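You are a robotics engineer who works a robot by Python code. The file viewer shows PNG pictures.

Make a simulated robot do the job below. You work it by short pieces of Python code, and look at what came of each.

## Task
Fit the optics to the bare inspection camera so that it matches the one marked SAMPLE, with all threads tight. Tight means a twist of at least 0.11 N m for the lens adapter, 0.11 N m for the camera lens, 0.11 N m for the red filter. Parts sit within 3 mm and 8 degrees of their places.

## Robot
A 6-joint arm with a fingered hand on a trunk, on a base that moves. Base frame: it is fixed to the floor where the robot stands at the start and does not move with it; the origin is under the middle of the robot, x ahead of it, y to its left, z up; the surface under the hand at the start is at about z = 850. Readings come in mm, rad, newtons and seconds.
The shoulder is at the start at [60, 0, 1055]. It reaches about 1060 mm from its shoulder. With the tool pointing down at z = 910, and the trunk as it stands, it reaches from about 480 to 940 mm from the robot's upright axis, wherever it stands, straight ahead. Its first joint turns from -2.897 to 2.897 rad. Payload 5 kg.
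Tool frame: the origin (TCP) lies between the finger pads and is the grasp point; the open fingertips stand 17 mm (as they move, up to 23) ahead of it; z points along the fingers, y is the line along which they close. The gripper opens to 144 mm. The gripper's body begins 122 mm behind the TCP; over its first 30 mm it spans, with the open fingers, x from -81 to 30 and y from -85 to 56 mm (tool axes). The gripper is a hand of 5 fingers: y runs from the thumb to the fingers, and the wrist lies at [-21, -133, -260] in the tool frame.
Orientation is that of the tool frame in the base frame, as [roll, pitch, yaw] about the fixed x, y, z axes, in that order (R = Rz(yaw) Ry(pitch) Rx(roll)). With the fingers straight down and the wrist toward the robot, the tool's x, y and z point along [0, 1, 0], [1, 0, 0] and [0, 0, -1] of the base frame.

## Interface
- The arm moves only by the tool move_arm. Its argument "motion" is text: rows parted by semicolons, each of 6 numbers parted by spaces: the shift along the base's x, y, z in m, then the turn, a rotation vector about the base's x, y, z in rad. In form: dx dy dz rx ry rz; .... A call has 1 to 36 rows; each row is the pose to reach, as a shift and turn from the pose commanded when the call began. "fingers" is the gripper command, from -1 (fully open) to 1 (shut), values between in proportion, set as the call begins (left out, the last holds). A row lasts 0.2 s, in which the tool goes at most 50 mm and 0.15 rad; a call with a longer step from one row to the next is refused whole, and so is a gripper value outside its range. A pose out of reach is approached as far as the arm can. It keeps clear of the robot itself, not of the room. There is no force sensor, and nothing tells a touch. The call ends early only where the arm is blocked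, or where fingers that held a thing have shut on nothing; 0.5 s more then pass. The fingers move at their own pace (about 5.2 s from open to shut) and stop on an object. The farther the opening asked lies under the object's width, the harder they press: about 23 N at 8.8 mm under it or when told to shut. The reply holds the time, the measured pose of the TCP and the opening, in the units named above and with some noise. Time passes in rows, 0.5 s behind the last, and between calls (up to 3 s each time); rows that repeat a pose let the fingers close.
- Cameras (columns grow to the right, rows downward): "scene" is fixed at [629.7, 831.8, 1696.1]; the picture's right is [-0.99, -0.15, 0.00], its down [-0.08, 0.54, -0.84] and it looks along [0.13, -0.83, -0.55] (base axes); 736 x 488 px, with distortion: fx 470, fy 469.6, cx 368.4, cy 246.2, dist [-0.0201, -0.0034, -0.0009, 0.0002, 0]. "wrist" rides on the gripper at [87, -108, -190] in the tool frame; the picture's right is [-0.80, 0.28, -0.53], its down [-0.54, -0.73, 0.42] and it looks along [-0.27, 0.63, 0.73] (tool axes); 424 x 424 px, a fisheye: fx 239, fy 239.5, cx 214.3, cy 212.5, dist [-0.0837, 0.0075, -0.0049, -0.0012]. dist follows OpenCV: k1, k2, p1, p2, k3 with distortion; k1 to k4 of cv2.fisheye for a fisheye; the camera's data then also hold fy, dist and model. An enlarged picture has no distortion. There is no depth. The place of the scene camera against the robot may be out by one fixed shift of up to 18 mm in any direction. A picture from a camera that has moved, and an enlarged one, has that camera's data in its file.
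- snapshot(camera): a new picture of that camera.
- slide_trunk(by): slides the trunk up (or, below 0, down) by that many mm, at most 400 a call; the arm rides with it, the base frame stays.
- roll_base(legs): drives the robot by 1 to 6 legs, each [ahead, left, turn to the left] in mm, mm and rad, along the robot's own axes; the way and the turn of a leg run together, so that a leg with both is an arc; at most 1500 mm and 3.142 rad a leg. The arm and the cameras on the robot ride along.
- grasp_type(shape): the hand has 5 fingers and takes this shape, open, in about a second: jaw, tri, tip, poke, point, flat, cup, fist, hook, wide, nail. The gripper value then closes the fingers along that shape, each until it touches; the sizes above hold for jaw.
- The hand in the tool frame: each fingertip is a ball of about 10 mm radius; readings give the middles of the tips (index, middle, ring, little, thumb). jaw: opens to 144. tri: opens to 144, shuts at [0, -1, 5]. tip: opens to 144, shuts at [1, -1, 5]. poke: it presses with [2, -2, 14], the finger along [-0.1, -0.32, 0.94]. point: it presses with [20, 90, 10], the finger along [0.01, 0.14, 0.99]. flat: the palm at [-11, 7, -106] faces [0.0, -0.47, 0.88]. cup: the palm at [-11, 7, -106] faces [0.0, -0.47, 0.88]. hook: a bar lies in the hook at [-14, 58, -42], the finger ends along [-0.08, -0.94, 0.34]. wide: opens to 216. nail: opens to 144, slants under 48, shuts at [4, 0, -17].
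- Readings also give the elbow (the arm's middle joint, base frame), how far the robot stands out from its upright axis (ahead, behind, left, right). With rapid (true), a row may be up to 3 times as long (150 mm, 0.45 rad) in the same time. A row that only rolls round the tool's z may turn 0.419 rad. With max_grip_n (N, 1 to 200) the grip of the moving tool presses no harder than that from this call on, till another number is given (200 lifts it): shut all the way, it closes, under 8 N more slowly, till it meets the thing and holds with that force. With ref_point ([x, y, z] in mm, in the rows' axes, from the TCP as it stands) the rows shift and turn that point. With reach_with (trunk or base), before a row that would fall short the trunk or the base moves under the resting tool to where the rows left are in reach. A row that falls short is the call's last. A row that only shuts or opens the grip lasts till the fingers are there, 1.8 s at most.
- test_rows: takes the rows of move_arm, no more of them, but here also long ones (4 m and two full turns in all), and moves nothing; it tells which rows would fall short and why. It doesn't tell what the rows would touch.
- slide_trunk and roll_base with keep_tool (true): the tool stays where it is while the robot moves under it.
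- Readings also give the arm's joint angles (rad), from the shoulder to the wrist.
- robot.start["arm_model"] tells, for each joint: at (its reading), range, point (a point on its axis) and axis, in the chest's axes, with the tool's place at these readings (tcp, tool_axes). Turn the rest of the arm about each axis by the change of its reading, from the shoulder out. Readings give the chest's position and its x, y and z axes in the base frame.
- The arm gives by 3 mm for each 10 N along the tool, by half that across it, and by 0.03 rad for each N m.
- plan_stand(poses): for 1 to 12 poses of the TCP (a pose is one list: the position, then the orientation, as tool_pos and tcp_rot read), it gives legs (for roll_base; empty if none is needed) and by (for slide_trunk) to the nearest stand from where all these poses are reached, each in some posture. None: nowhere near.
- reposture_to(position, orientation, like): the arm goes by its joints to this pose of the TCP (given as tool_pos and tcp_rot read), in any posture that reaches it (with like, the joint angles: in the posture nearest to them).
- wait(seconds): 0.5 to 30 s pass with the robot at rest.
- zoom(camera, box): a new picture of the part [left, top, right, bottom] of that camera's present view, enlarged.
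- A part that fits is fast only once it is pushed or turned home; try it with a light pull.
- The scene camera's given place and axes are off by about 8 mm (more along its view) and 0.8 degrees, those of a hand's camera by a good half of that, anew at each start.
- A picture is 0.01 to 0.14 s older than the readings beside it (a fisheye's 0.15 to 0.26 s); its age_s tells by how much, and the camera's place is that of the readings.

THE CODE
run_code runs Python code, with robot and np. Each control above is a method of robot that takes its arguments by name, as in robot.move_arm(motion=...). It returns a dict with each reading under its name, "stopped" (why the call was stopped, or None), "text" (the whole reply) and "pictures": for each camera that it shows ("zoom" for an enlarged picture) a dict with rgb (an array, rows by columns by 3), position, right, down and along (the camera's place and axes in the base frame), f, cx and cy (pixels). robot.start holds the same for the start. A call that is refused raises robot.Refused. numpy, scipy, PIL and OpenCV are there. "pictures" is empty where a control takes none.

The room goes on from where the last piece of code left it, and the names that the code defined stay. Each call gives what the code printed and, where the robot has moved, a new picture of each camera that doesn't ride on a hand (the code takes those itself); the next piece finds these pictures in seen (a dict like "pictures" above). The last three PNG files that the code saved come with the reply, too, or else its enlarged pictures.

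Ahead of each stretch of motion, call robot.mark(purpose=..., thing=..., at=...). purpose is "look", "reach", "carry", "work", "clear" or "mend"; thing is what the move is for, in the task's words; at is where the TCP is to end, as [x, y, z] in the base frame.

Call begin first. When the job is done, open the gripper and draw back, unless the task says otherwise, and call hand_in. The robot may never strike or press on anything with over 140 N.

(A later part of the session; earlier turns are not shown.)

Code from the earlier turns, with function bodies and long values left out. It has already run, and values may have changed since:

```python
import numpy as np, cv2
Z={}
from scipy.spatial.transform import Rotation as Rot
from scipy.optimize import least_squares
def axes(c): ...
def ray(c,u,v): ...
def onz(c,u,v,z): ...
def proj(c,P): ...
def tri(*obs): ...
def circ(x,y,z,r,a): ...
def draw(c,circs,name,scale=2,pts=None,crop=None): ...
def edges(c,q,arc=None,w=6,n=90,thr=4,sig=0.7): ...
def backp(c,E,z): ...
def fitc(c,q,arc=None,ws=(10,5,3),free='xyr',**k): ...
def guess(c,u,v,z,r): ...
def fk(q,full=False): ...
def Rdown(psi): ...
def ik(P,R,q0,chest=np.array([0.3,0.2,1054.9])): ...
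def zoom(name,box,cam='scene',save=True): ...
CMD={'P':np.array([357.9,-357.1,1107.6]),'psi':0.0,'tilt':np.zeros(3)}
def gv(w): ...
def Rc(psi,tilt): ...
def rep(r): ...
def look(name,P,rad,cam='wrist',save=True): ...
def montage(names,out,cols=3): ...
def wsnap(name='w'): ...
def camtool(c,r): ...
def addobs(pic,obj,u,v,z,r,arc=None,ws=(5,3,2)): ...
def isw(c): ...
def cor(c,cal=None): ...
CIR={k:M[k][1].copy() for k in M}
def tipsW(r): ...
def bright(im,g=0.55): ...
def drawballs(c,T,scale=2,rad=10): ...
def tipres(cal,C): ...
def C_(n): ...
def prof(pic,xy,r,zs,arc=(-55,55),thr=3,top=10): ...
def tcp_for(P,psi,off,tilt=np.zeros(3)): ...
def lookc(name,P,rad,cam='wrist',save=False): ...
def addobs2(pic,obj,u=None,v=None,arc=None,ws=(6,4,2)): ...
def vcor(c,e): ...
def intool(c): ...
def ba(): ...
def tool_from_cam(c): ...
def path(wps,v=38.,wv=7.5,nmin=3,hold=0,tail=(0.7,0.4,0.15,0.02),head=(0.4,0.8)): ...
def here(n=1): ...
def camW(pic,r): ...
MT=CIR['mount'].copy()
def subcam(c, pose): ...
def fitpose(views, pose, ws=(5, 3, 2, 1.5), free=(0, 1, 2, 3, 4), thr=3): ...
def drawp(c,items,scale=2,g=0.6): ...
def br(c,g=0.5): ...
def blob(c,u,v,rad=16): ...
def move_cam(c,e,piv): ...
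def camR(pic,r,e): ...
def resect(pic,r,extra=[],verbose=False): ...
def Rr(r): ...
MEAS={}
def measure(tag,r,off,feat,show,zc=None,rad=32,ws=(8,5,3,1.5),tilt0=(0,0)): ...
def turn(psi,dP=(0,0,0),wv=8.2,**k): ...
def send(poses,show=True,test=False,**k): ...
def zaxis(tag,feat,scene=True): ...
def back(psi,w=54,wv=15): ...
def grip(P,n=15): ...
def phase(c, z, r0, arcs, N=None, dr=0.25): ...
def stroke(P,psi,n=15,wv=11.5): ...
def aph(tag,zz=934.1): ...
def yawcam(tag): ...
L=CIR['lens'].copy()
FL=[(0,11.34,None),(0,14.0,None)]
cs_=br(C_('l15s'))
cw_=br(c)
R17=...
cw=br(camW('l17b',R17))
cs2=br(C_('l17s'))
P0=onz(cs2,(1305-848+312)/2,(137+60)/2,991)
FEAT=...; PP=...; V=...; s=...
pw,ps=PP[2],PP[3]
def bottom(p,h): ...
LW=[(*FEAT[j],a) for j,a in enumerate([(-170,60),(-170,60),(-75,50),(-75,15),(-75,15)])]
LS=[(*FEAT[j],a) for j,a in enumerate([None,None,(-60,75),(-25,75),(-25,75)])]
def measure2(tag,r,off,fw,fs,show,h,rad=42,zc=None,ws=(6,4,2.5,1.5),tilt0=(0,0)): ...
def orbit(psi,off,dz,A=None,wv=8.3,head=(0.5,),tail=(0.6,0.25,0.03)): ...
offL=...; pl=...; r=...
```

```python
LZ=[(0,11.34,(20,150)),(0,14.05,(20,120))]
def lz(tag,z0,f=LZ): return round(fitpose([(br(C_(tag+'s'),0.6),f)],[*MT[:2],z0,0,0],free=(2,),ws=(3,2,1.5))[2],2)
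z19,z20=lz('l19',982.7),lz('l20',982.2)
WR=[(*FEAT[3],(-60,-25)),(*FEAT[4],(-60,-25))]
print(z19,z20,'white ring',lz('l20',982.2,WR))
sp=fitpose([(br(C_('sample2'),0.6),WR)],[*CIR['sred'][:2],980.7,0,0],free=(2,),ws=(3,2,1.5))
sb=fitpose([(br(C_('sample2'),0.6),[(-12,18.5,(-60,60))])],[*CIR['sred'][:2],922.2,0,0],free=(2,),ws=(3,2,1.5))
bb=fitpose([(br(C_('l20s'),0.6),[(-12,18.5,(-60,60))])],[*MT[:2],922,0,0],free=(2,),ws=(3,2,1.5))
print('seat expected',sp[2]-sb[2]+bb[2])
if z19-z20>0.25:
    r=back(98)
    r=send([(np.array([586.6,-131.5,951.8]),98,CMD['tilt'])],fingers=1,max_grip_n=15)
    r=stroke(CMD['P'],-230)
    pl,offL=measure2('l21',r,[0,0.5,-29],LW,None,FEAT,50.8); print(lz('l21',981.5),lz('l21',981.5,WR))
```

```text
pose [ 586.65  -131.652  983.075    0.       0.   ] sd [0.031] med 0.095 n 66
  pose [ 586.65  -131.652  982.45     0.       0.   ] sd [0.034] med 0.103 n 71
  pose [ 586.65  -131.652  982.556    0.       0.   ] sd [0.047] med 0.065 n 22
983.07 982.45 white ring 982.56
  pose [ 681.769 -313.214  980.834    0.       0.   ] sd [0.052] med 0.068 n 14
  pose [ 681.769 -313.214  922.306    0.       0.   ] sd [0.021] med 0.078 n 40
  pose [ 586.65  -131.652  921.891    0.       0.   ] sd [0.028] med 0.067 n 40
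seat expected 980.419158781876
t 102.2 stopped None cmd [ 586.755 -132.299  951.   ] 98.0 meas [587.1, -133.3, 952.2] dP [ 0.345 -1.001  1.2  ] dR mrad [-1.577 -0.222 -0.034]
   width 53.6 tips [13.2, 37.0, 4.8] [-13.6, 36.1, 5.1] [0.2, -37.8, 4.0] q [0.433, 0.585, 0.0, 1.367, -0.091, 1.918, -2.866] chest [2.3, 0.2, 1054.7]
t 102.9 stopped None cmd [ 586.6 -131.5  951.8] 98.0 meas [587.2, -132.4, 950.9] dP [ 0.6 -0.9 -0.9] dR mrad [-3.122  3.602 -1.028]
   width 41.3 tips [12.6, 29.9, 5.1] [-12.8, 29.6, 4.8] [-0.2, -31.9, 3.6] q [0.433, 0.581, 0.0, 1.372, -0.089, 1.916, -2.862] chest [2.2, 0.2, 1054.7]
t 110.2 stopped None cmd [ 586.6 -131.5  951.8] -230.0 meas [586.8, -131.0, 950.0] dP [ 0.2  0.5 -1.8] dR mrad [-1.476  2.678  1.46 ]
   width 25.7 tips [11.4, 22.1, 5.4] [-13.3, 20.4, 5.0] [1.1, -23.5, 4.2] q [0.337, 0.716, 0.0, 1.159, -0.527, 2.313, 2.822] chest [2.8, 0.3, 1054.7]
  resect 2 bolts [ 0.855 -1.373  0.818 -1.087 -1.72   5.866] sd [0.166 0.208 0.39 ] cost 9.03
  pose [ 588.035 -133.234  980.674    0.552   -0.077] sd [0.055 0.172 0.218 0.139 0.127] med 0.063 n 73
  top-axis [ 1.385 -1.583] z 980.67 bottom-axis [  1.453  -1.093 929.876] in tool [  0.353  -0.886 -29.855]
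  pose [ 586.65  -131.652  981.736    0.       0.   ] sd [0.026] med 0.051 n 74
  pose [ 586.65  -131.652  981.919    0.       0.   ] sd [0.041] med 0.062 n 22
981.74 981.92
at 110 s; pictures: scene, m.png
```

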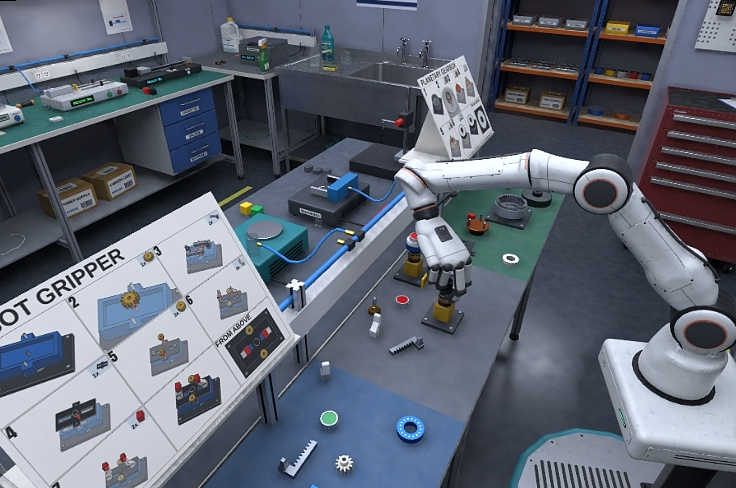

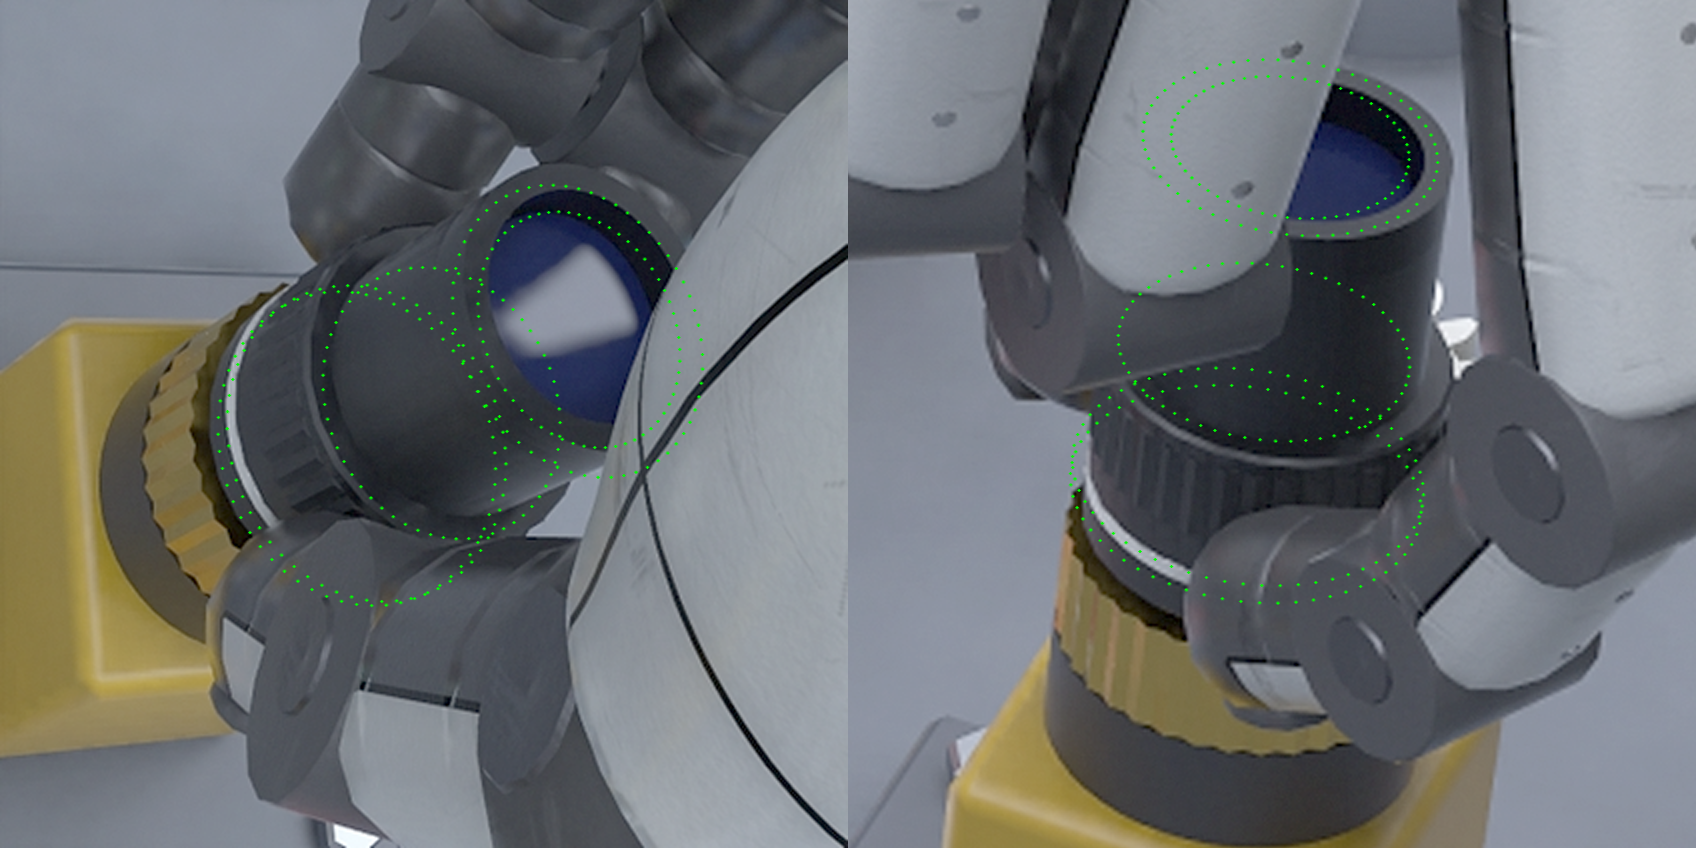

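```python
def sc(tag,z): lookc(tag+'s',[*MT[:2],z],48,'scene')
def back(psi,P=None,w=54,wv=15):
    return send(here(1)+path([(CMD['P'],psi)],wv=wv,head=(0.4,0.8),tail=(0.7,0.35,0.08)),fingers=gv(w))
r=back(98); r=stroke(CMD['P'],-230); sc('l22',955); print(lz('l22',981.0),lz('l22',981.2,WR))
zz=lz('l22',981.2,WR)
if zz>980.9:
    r=back(98); r=stroke(CMD['P'],-230); sc('l23',955); print(lz('l23',980.3),lz('l23',980.5,WR))
    lookc('l23b',[*MT[:2],952],42); R23=dict(r)
    montage([drawp(Z['l23b'],[]),drawp(C_('l23s'),[])[60:908,312:1160]],'m')
```

```text
t 117.4 stopped None cmd [ 586.6 -131.5  951.8] 98.0 meas [585.8, -133.2, 951.7] dP [-0.8 -1.7 -0.1] dR mrad [-2.006 -4.324  1.961]
   width 53.6 tips [11.7, 36.9, 5.9] [-12.1, 37.2, 6.4] [0.4, -38.6, 4.5] q [0.433, 0.578, 0.0, 1.377, -0.086, 1.911, -2.868] chest [2.2, 0.3, 1054.7]
t 125.9 stopped None cmd [ 586.6 -131.5  951.8] -230.0 meas [586.8, -133.1, 950.0] dP [ 0.2 -1.6 -1.8] dR mrad [-5.323  0.759 -1.532]
   width 27.4 tips [11.7, 21.8, 5.3] [-12.2, 21.5, 5.4] [-1.4, -24.7, 5.2] q [0.337, 0.714, 0.0, 1.159, -0.525, 2.307, 2.826] chest [2.7, 0.4, 1054.7]
  pose [ 586.65  -131.652  981.056    0.       0.   ] sd [0.026] med 0.052 n 73
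  pose [ 586.65  -131.652  981.256    0.       0.   ] sd [0.038] med 0.058 n 21
981.06 981.26
  pose [ 586.65  -131.652  981.256    0.       0.   ] sd [0.038] med 0.058 n 21
t 133.2 stopped None cmd [ 586.6 -131.5  951.8] 98.0 meas [586.9, -132.3, 952.4] dP [ 0.3 -0.8  0.6] dR mrad [ 2.707 -0.629 -0.032]
   width 55.1 tips [11.5, 36.4, 4.6] [-11.5, 36.5, 5.8] [-0.8, -38.4, 4.4] q [0.435, 0.581, 0.0, 1.372, -0.087, 1.916, -2.868] chest [2.3, 0.2, 1054.7]
t 142.0 stopped None cmd [ 586.6 -131.5  951.8] -230.0 meas [586.9, -133.3, 951.3] dP [ 0.3 -1.8 -0.5] dR mrad [-7.027  5.845  7.468]
   width 26.1 tips [12.1, 21.5, 5.0] [-12.9, 22.8, 5.9] [1.6, -24.4, 4.2] q [0.335, 0.717, 0.0, 1.154, -0.541, 2.321, 2.813] chest [2.1, -0.1, 1054.7]
  pose [ 586.65  -131.652  980.609    0.       0.   ] sd [0.029] med 0.063 n 73
  pose [ 586.65  -131.652  980.781    0.       0.   ] sd [0.06] med 0.072 n 22
980.61 980.78
at 142 s; pictures: scene, m.png
```

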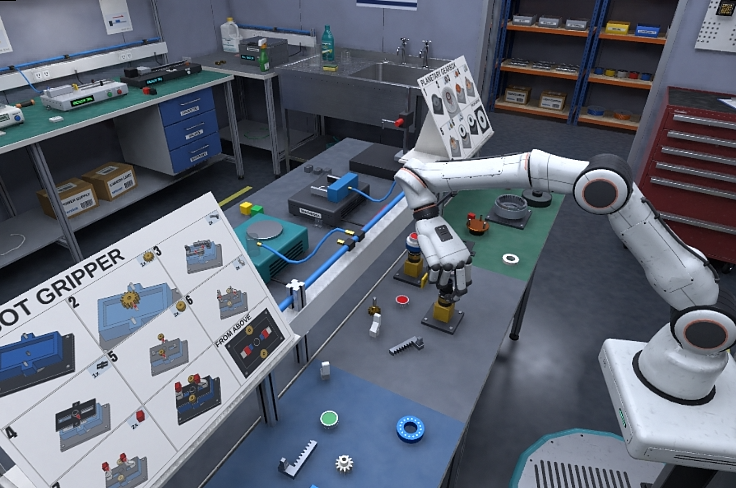

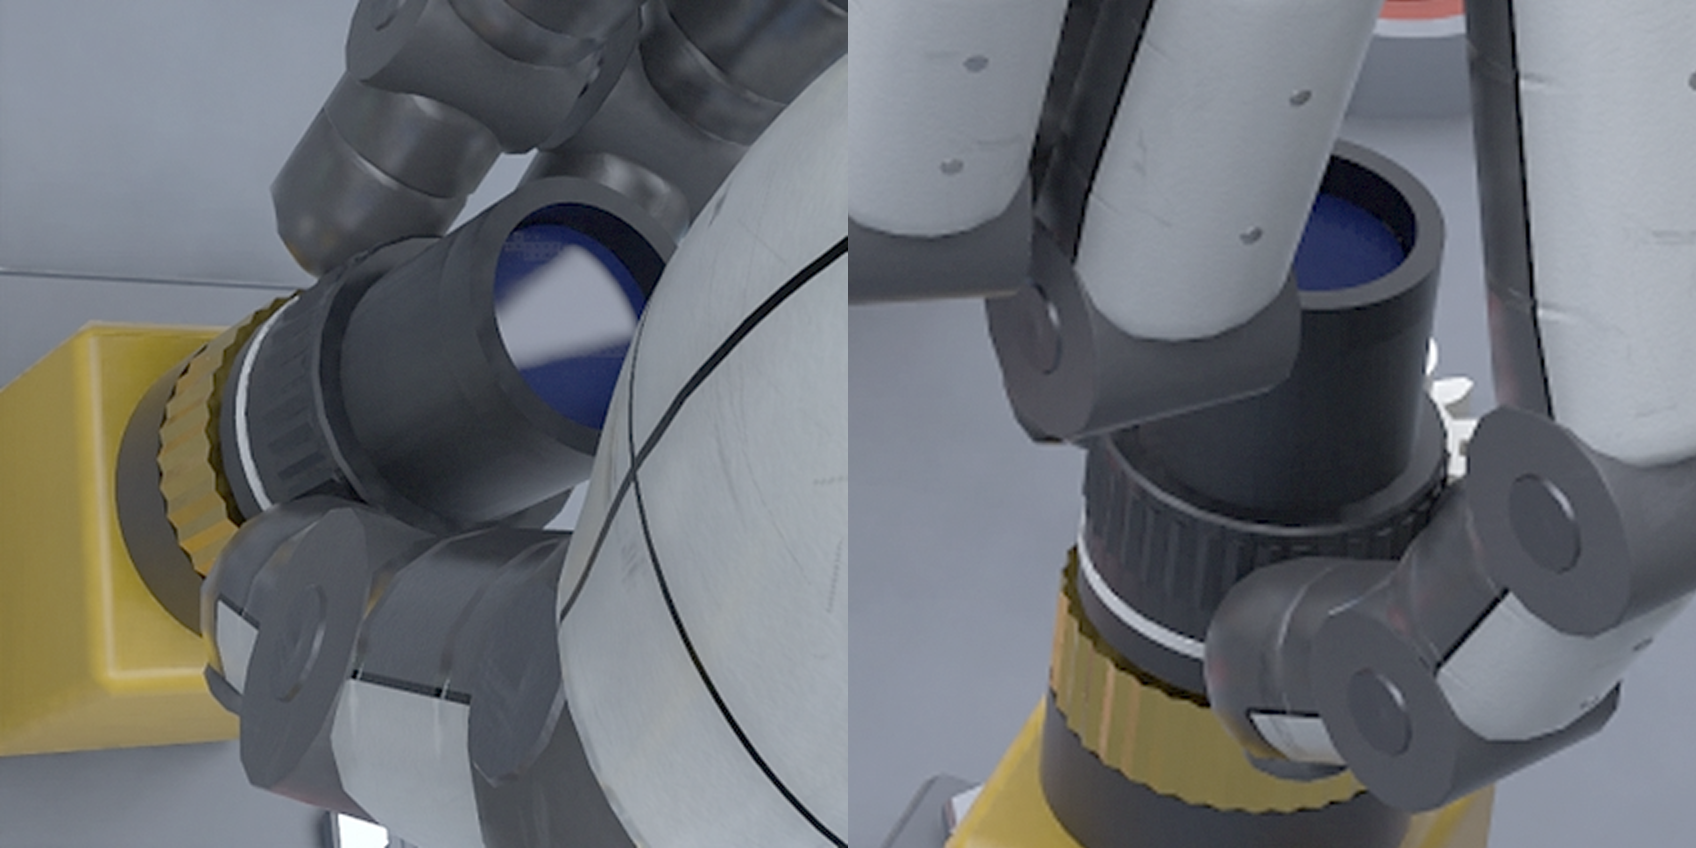

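```python
print('cam dR',yawcam('l23'))
B=CIR['blue'].copy()
robot.mark(purpose='clear',thing='camera lens',at=[586.6,-131.5,1020])
G=tcp_for([B[0],B[1],866],10,[0,1.3,0])
r=send(here(1)+path([(CMD['P']+[0,0,62],-175),([600,-60,1030],-125),([630,150,985],-40),([G[0],G[1],915],5),([G[0],G[1],890],10)],v=30,wv=8.3),fingers=gv(74),test=True); print(r['text'])
pp=path([(CMD['P']+[0,0,62],-180),([600,-60,1030],-130),([630,150,985],-45),([G[0],G[1],915],2),([G[0],G[1],890],10)],v=30,wv=8.3); print(len(pp))
r=send(here(1)+pp[:8],fingers=gv(74)) if False else None
robot.mark(purpose='reach',thing='blue ring light',at=G.tolist())
r=send(here(1)+pp,fingers=gv(74)); R24=dict(r)
lookc('b24',B[:3],45); lookc('b24s',B[:3]+[0,0,10],50,'scene'); sc('l24',955)
FB=[(0,14.325,None),(0,27.97,None)]
c=camW('b24',r); pb=fitpose([(br(c),FB)],[*B[:3],0,0],free=(0,1,2),ws=(8,5,3,1.5))
print('lens',lz('l24',980.6),lz('l24',980.7,WR),'adapter phase',phase(C_('l24s'),921.85,18.2,[(-55,55)],36))
LT=fitpose([(br(C_('l24s'),0.6),[(*FEAT[j],a) for j,a in enumerate([None,None,(-75,75),(-75,75),(-75,75)])])],[*MT[:2],980.6,0,0],free=(0,2,4))
montage([drawp(c,[(pb,FB)]),drawp(C_('l24s'),[])[60:908,312:1160]],'m')
```

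```text
cam dR [-8.192  4.772  8.777]
every row is in reach
fingertips at the last pose, as now bent (base frame): [[660.0, 239.0, 885.0], [665.0, 215.0, 885.0], [641.0, 187.0, 983.0], [642.0, 171.0, 990.0], [617.0, 220.0, 886.0]]
33
t 150.4 stopped None cmd [640.749 223.793 890.   ] 10.0 meas [640.8, 224.7, 890.8] dP [0.051 0.907 0.8  ] dR mrad [-7.343  1.343 -1.338]
   width 74.2 tips [12.9, 46.9, 5.2] [-13.6, 46.8, 5.5] [0.3, -49.0, 4.6] q [-0.379, 0.305, 0.0, 1.95, -0.553, 0.325, 0.538] chest [0.8, 1.0, 1054.8]
  pose [642.215 224.791 863.897   0.      0.   ] sd [0.048 0.028 0.086] med 0.054 n 240
  pose [ 586.65  -131.652  980.654    0.       0.   ] sd [0.024] med 0.054 n 74
  pose [ 586.65  -131.652  980.818    0.       0.   ] sd [0.044] med 0.06 n 22
lens 980.65 980.82 adapter phase (36, 6.78, 10.7)
  pose [ 586.638 -131.652  980.672    0.      -0.066] sd [0.015 0.011 0.056] med 0.072 n 355
at 150 s; pictures: scene, m.png
```

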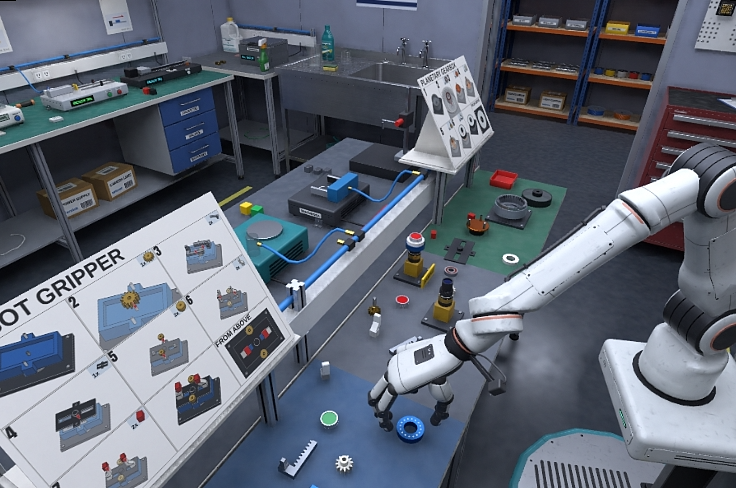

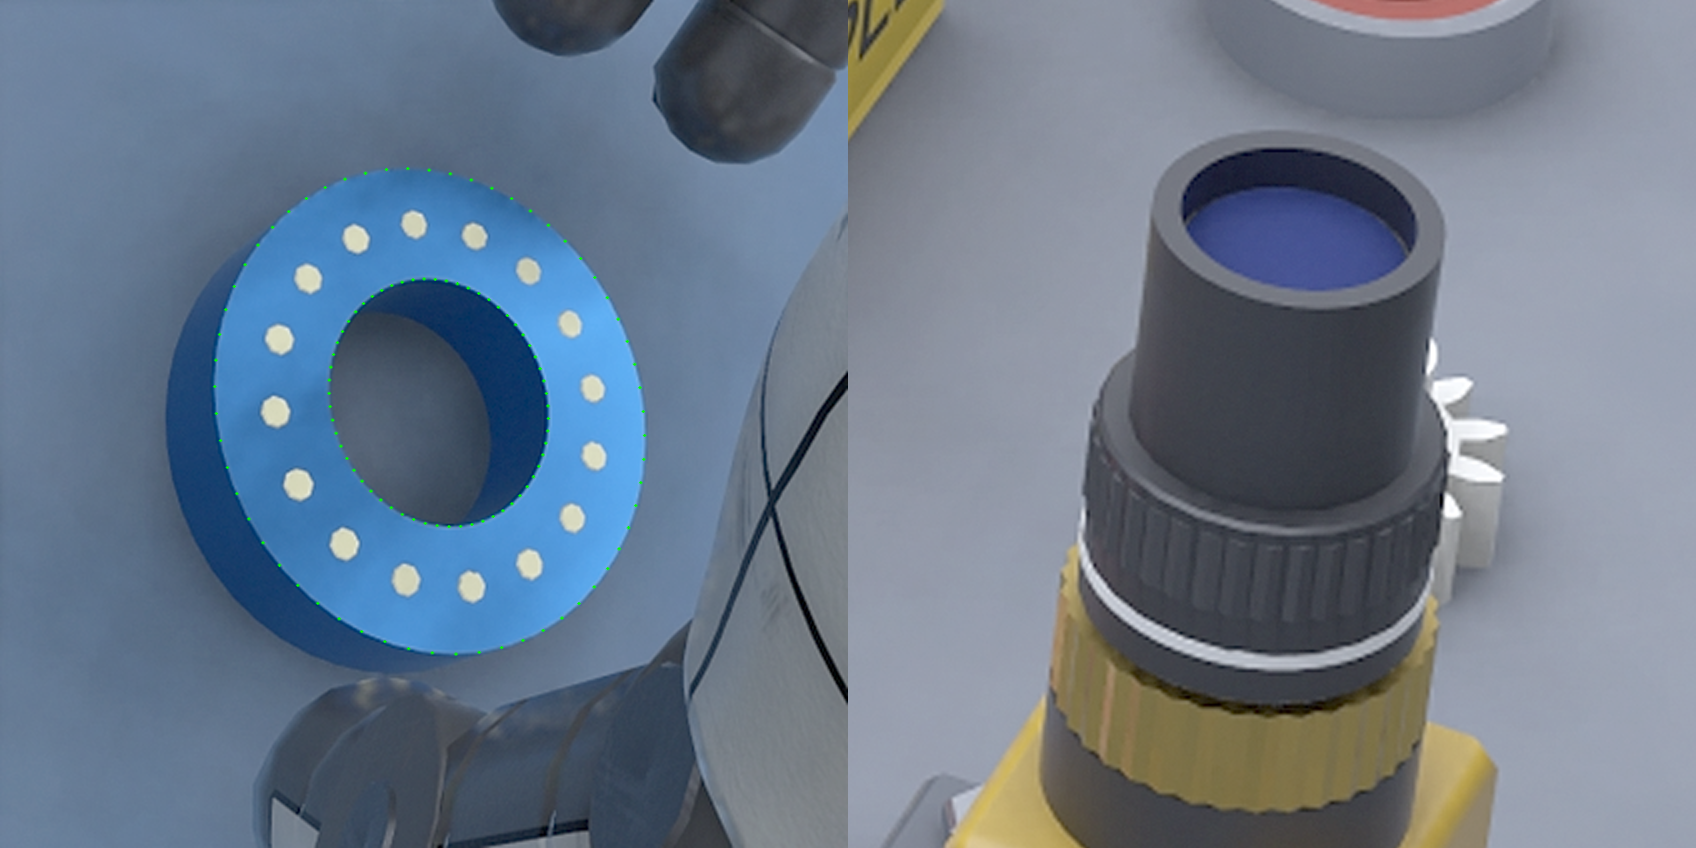

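```python
G=np.r_[CMD['P'][:2]+[0.1,0],865.8]
r=send(path([(G,10)],v=12,tail=(0.6,0.25)),fingers=gv(68))
r=send(here(1),fingers=1,max_grip_n=12); R25=dict(r)
lookc('b25',B[:3],45); c=camW('b25',r); pb=fitpose([(br(c),FB)],pb,ws=(8,5,3,1.5)); offB=Rr(r).T@(pb[:3]-r['tool_pos']); print(offB)
montage([drawp(c,[(pb,FB)])],'m0')
SB=[(0,14.325),(0,27.97),(-14,27.97),(-14,14.325)]
if 42<r['width']<58 and offB[2]<5:
    H=tcp_for([*MT[:2],980.7+14+5],15,offB)
    robot.mark(purpose='carry',thing='blue ring light',at=[H[0],H[1],972])
    r=send(path([(G+[0,0,40],12),([628,140,990],22),([594,-80,1035],17),(H+[0,0,12],15),(H,15)],v=30,tail=(0.7,0.45,0.25,0.1,0.03,0.005)))
    pb,offB=measure2('b26',r,offB,FB,FB,SB,14,rad=42)
```

```text
t 151.7 stopped None cmd [640.849 223.793 865.8  ] 10.0 meas [641.0, 225.3, 866.7] dP [0.151 1.507 0.9  ] dR mrad [-6.186  0.524  0.666]
   width 67.1 tips [11.9, 43.0, 5.0] [-12.2, 43.8, 5.1] [0.0, -44.6, 5.0] q [-0.38, 0.347, 0.0, 1.962, -0.639, 0.271, 0.654] chest [0.6, 0.9, 1054.9]
t 153.6 stopped None cmd [640.849 223.793 865.8  ] 10.0 meas [640.6, 225.5, 866.8] dP [-0.249  1.707  1.   ] dR mrad [-6.185  0.531 -1.334]
   width 48.5 tips [11.5, 33.1, 4.5] [-12.3, 31.7, 4.7] [-0.2, -37.3, 3.6] q [-0.38, 0.346, 0.0, 1.962, -0.639, 0.271, 0.654] chest [0.5, 1.0, 1054.8]
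  pose [640.118 224.901 863.456  -0.21    0.28 ] sd [0.104 0.052 0.169 0.125 0.114] med 0.053 n 198
[-0.487 -0.572  3.348]
t 157.9 stopped None cmd [ 587.077 -131.033 1003.048] 15.0 meas [586.9, -130.4, 1003.9] dP [-0.177  0.633  0.852] dR mrad [ 0.412 -1.539 -0.596]
   width 47.3 tips [11.5, 33.1, 4.5] [-12.3, 31.7, 4.7] [-0.2, -37.3, 3.6] q [0.436, 0.049, 0.0, 1.97, 0.431, 0.819, -1.325] chest [1.3, -0.7, 1054.9]
  resect 3 bolts [-0.428 -0.483  0.685 -0.434  0.363  1.968] sd [0.235 0.266 0.324] cost 1.15
  pose [ 586.079 -131.431 1000.803   -0.001    0.024] sd [0.114 0.043 0.177 0.127 0.124] med 0.05 n 198
  pose [ 586.213 -131.441 1000.446    0.305    0.024] sd [0.014 0.019 0.018 0.04  0.057] med 0.069 n 393
  top-axis [-0.437  0.21 ] z 1000.45 bottom-axis [ -0.443   0.285 986.446] in tool [-0.428 -0.528  3.781]
at 158 s; pictures: scene, m0.png, m.png
```

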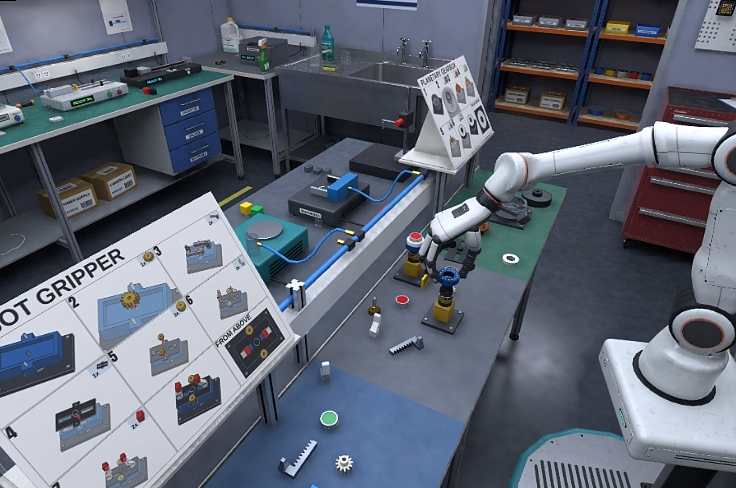

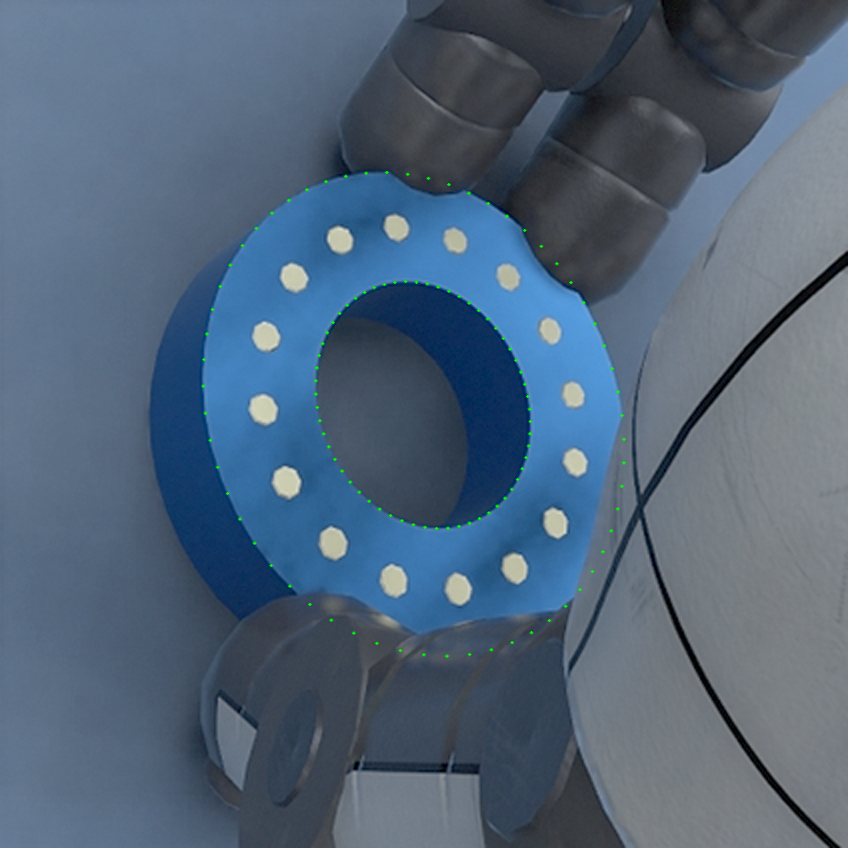

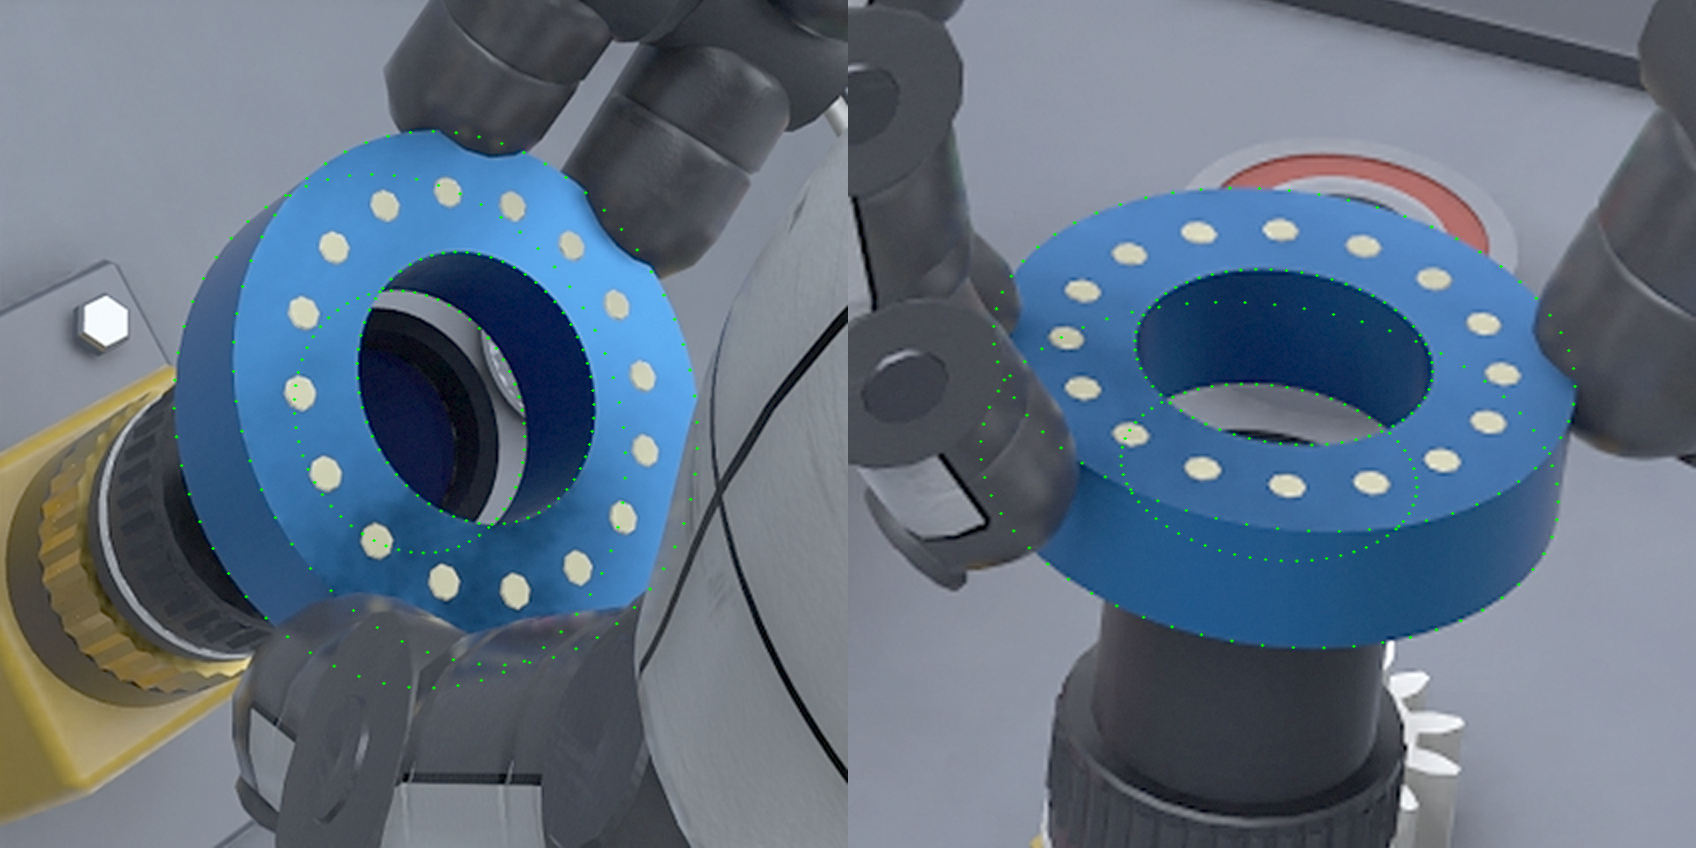

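```python
r=send(path([(CMD['P']+[0.45,-0.25,-3],15),(CMD['P']+[0.45,-0.25,-8],15)],v=3))
pb,offB=measure2('b27',r,offB,FB,FB,SB,14,rad=42)
if pb[2]-14<979.6 and np.hypot(pb[3],pb[4])<1.2:
    r=send(path([(CMD['P']+[*(0.7*(MT[:2]-pb[:2])),969.9-pb[2]-0.6],15)],v=6))
    pb,offB=measure2('b28',r,offB,FB[1:],FB[1:],SB,14,rad=42)
```

```text
t 159.4 stopped None cmd [ 587.527 -131.283  995.048] 15.0 meas [587.3, -131.5, 994.1] dP [-0.227 -0.217 -0.948] dR mrad [ 2.343 -1.023 -1.597]
   width 47.2 tips [11.5, 33.1, 4.5] [-12.3, 31.7, 4.7] [-0.2, -37.3, 3.6] q [0.436, 0.061, 0.0, 1.979, 0.452, 0.801, -1.339] chest [1.3, -0.7, 1054.9]
  resect 3 bolts [-0.185 -0.265  1.898 -0.399 -0.101  2.389] sd [0.222 0.251 0.317] cost 2.98
  pose [ 586.653 -132.307  992.216    0.388    0.099] sd [0.12  0.046 0.187 0.133 0.121] med 0.05 n 192
  pose [ 586.977 -132.345  991.553    0.863    0.198] sd [0.014 0.02  0.018 0.035 0.055] med 0.062 n 384
  top-axis [ 0.327 -0.693] z 991.55 bottom-axis [  0.279  -0.482 977.554] in tool [-0.412 -0.592  3.779]
t 161.2 stopped None cmd [ 587.298 -130.798  972.795] 15.0 meas [587.0, -131.5, 973.3] dP [-0.298 -0.702  0.505] dR mrad [ 0.927 -3.471 -1.596]
   width 47.2 tips [11.5, 33.1, 4.5] [-12.3, 31.7, 4.7] [-0.2, -37.3, 3.6] q [0.435, 0.082, 0.0, 2.011, 0.51, 0.749, -1.379] chest [1.3, -0.8, 1054.9]
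  resect 3 bolts [-0.141 -0.106  0.968 -0.385  0.497  2.314] sd [0.188 0.213 0.298] cost 1.47
  pose [ 586.986 -132.232  969.637    0.012   -0.506] sd [0.15  0.052 0.23  0.159 0.139] med 0.047 n 79
  pose [ 586.495 -132.152  969.874    0.175    0.05 ] sd [0.025 0.037 0.033 0.039 0.066] med 0.071 n 142
  top-axis [-0.155 -0.5  ] z 969.87 bottom-axis [ -0.168  -0.457 955.874] in tool [-0.637 -0.055  4.631]
at 161 s; pictures: scene, m.png
```

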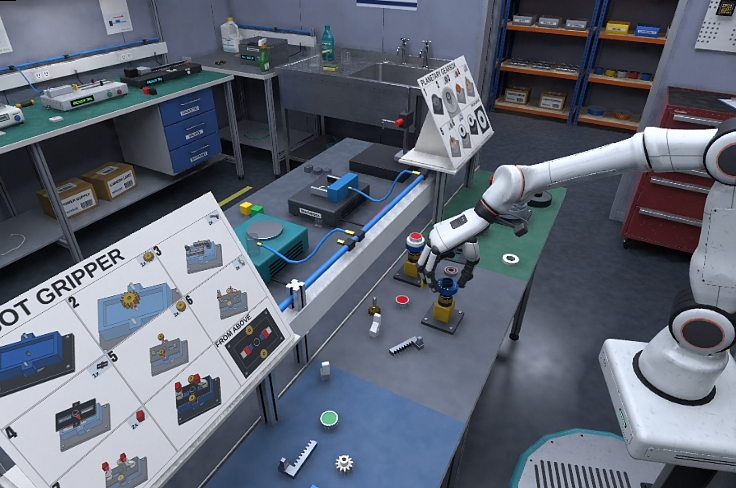

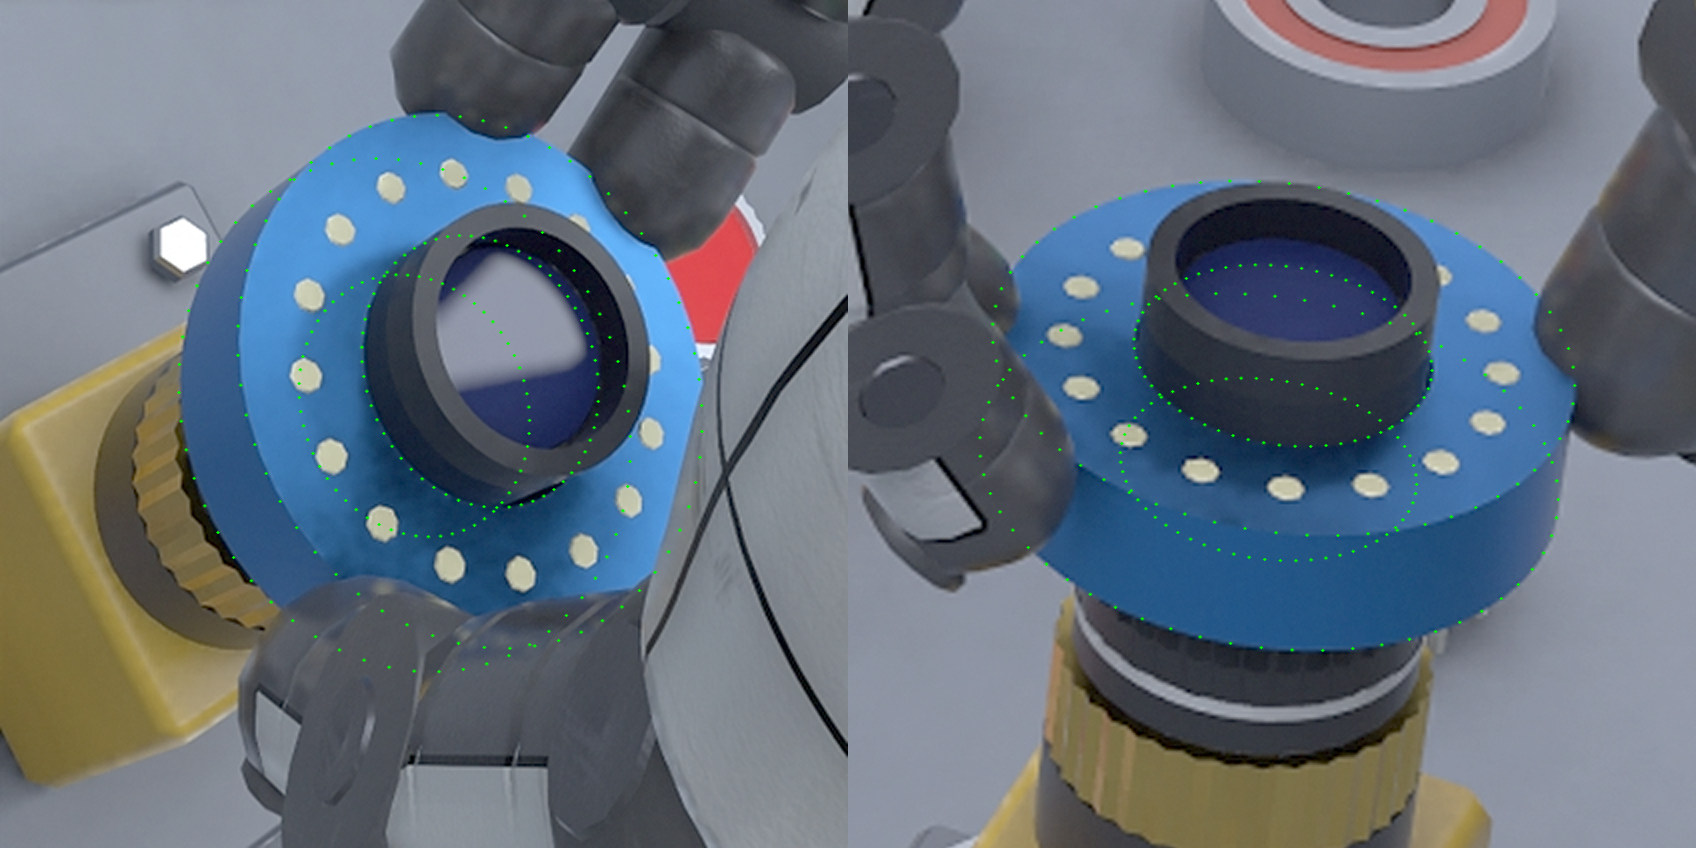

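```python
W=CIR['white'].copy(); G=tcp_for([W[0],W[1],865],8,[0,0.3,0])
robot.mark(purpose='clear',thing='blue ring light',at=[587,-131,1012])
pp=path([(CMD['P']+[0,0,38],15),([540,-205,1015],13),([405,-412,950],9),([G[0],G[1],905],8),([G[0],G[1],882],8)],v=30,tail=(0.7,0.45,0.25,0.1,0.02))
t=send(pp,test=True); print(t['text']); assert 'every row is in reach' in t['text']
r=send(here(1),fingers=gv(68))
robot.mark(purpose='reach',thing='white diffuser ring',at=G.tolist())
r=send(pp); R29=dict(r)
lookc('d29',W[:3],45); lookc('d29s',W[:3]+[0,0,8],50,'scene'); sc('b29',960)
FW=[(0,14.3,None),(0,25.03,None)]
c=camW('d29',r); pw=fitpose([(c,FW)],[*W[:3],0,0],free=(0,1,2),ws=(8,5,3,1.5)); print(Rr(r).T@(pw[:3]-r['tool_pos']))
print('blue',fitpose([(br(C_('b29s'),0.6),FB[1:])],[*MT[:2],970,0,0],free=(0,2)))
montage([drawp(c,[(pw,FW)]),drawballs(C_('d29s'),tipsW(r))[60:908,212:1260]],'m')
```

```text
every row is in reach
fingertips at the last pose, as now bent (base frame): [[414.0, -429.0, 877.0], [417.0, -452.0, 877.0], [382.0, -481.0, 975.0], [383.0, -499.0, 982.0], [347.0, -450.0, 878.0]]
t 162.9 stopped None cmd [ 587.298 -130.798  972.795] 15.0 meas [587.4, -131.4, 973.0] dP [ 0.102 -0.602  0.205] dR mrad [ 0.929 -3.471 -0.596]
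   width 67.8 tips [13.0, 44.0, 5.5] [-12.0, 43.8, 5.9] [-0.8, -46.6, 3.5] q [0.435, 0.084, 0.0, 2.011, 0.51, 0.749, -1.379] chest [1.3, -0.7, 1054.9]
t 167.8 stopped None cmd [ 383.715 -444.687  882.   ] 8.0 meas [383.3, -445.5, 882.0] dP [-0.415 -0.813  0.   ] dR mrad [3.599 3.125 0.583]
   width 67.8 tips [13.0, 44.0, 5.5] [-12.0, 43.8, 5.9] [0.2, -46.2, 3.6] q [1.187, 0.405, 0.0, 1.829, 0.529, 1.077, -2.136] chest [0.1, -1.2, 1055.0]
  pose [ 384.75  -445.137  859.734    0.       0.   ] sd [0.056 0.032 0.097] med 0.057 n 240
[ 0.068  1.544 22.263]
  pose [ 586.187 -131.652  969.638    0.       0.   ] sd [0.02  0.017] med 0.054 n 110
blue [ 586.187 -131.652  969.638    0.       0.   ]
at 168 s; pictures: scene
```

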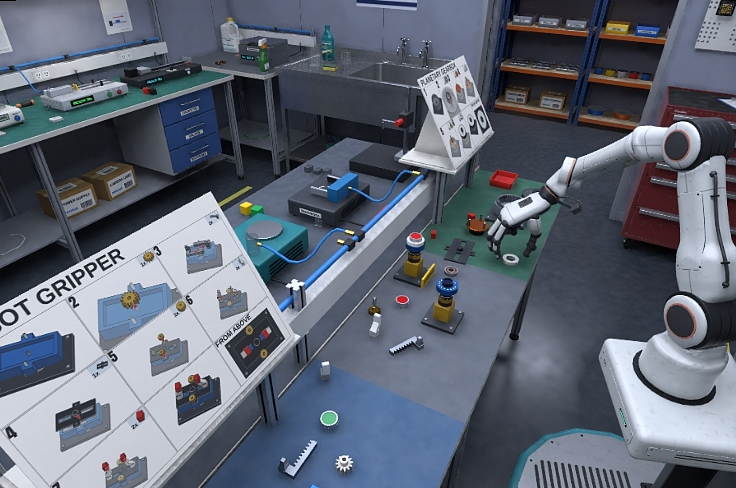

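View /workdir/runs/start0/m.png

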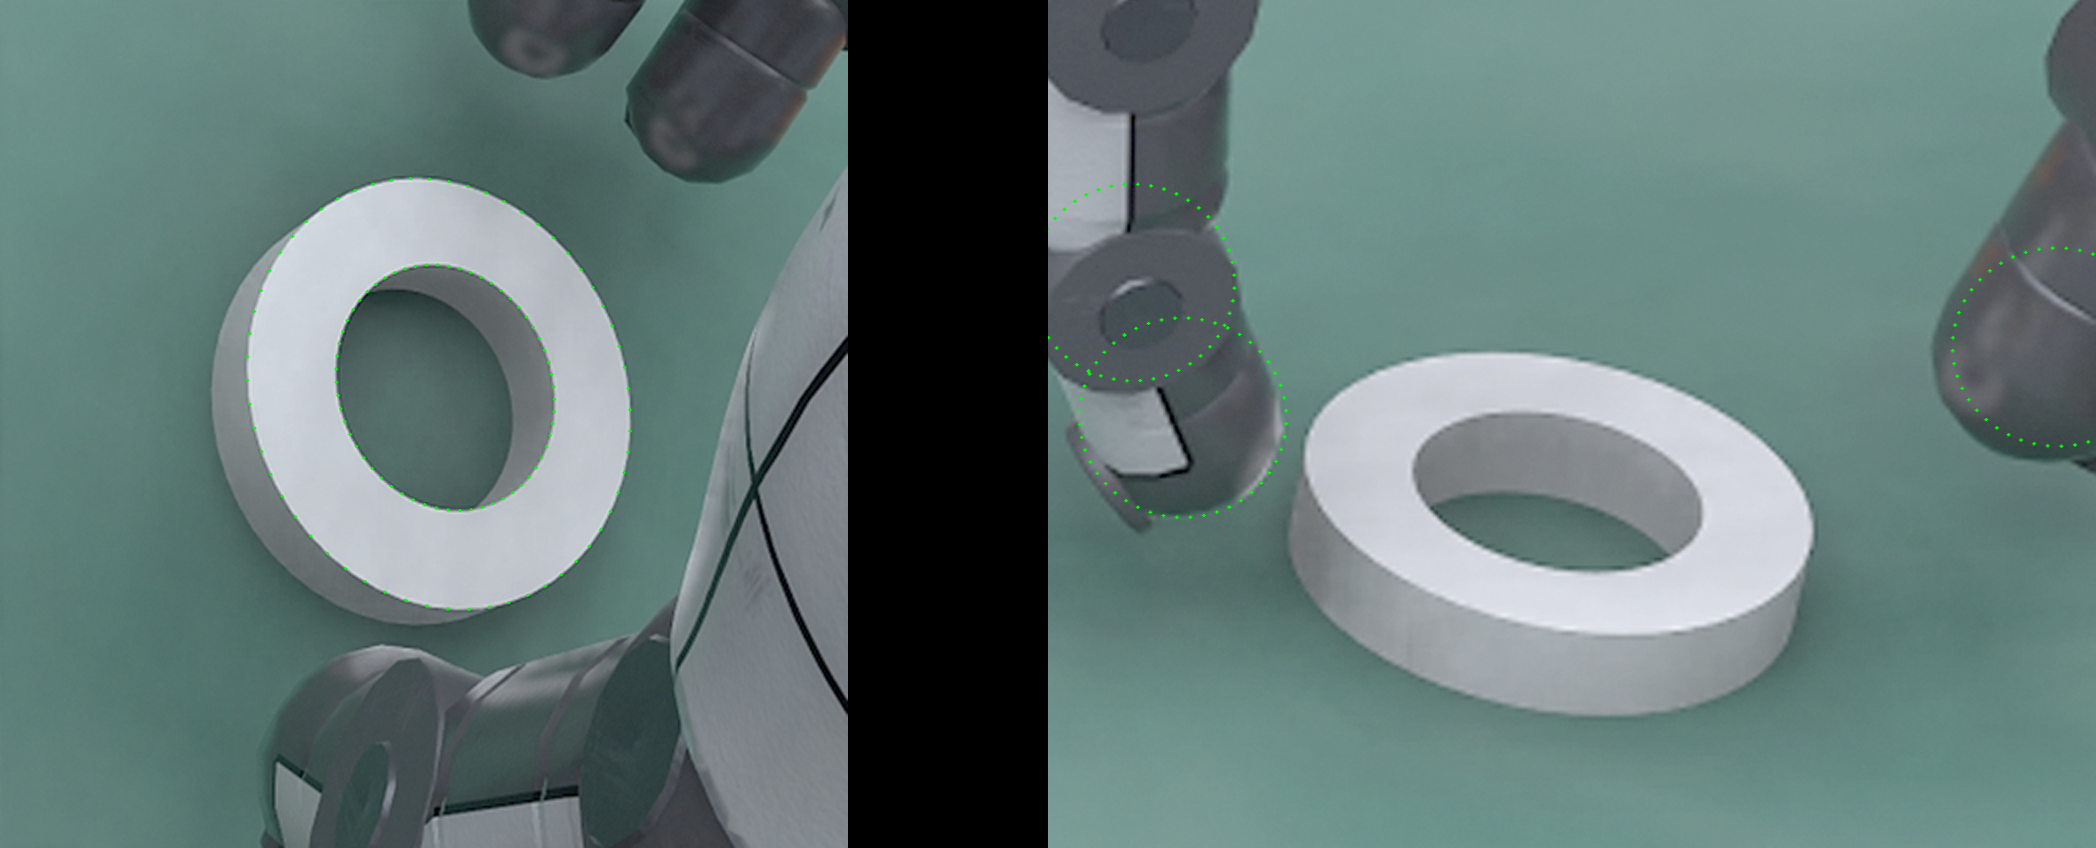

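```python
G=np.r_[CMD['P'][:2]+[1.3,0.3],864.6]
r=send(path([(G,8)],v=8,tail=(0.6,0.25)),fingers=gv(59))
r=send(here(1),fingers=1,max_grip_n=10); R30=dict(r)
lookc('d30',W[:3],42); lookc('d30s',W[:3]+[0,0,4],50,'scene'); c=camW('d30',r); pw=fitpose([(c,FW)],pw,ws=(8,5,3,1.5)); offD=Rr(r).T@(pw[:3]-r['tool_pos']); print(offD)
montage([drawp(c,[(pw,FW)]),drawp(C_('d30s'),[])[60:908,312:1160]],'m30')
```

```text
t 169.3 stopped None cmd [ 385.015 -444.387  864.6  ] 8.0 meas [384.9, -444.5, 867.1] dP [-0.115 -0.113  2.5  ] dR mrad [ 3.334 -2.146  2.573]
   width 57.7 tips [12.9, 38.7, 6.4] [-12.1, 39.4, 5.7] [-0.1, -41.8, 3.9] q [1.187, 0.429, 0.0, 1.838, 0.562, 1.052, -2.162] chest [-0.2, -1.0, 1055.1]
t 171.0 stopped None cmd [ 385.015 -444.387  864.6  ] 8.0 meas [385.4, -444.5, 867.1] dP [ 0.385 -0.113  2.5  ] dR mrad [2.749 1.995 0.58 ]
   width 40.7 tips [11.7, 28.4, 5.9] [-12.6, 28.7, 4.7] [-0.1, -35.0, 3.7] q [1.185, 0.428, 0.0, 1.838, 0.559, 1.051, -2.155] chest [-0.0, -1.0, 1055.0]
  pose [ 384.587 -445.233  859.235    0.114   -0.039] sd [0.109 0.061 0.187 0.132 0.129] med 0.054 n 206
[-0.636 -0.894  7.865]
at 171 s; pictures: scene, m30.png
```

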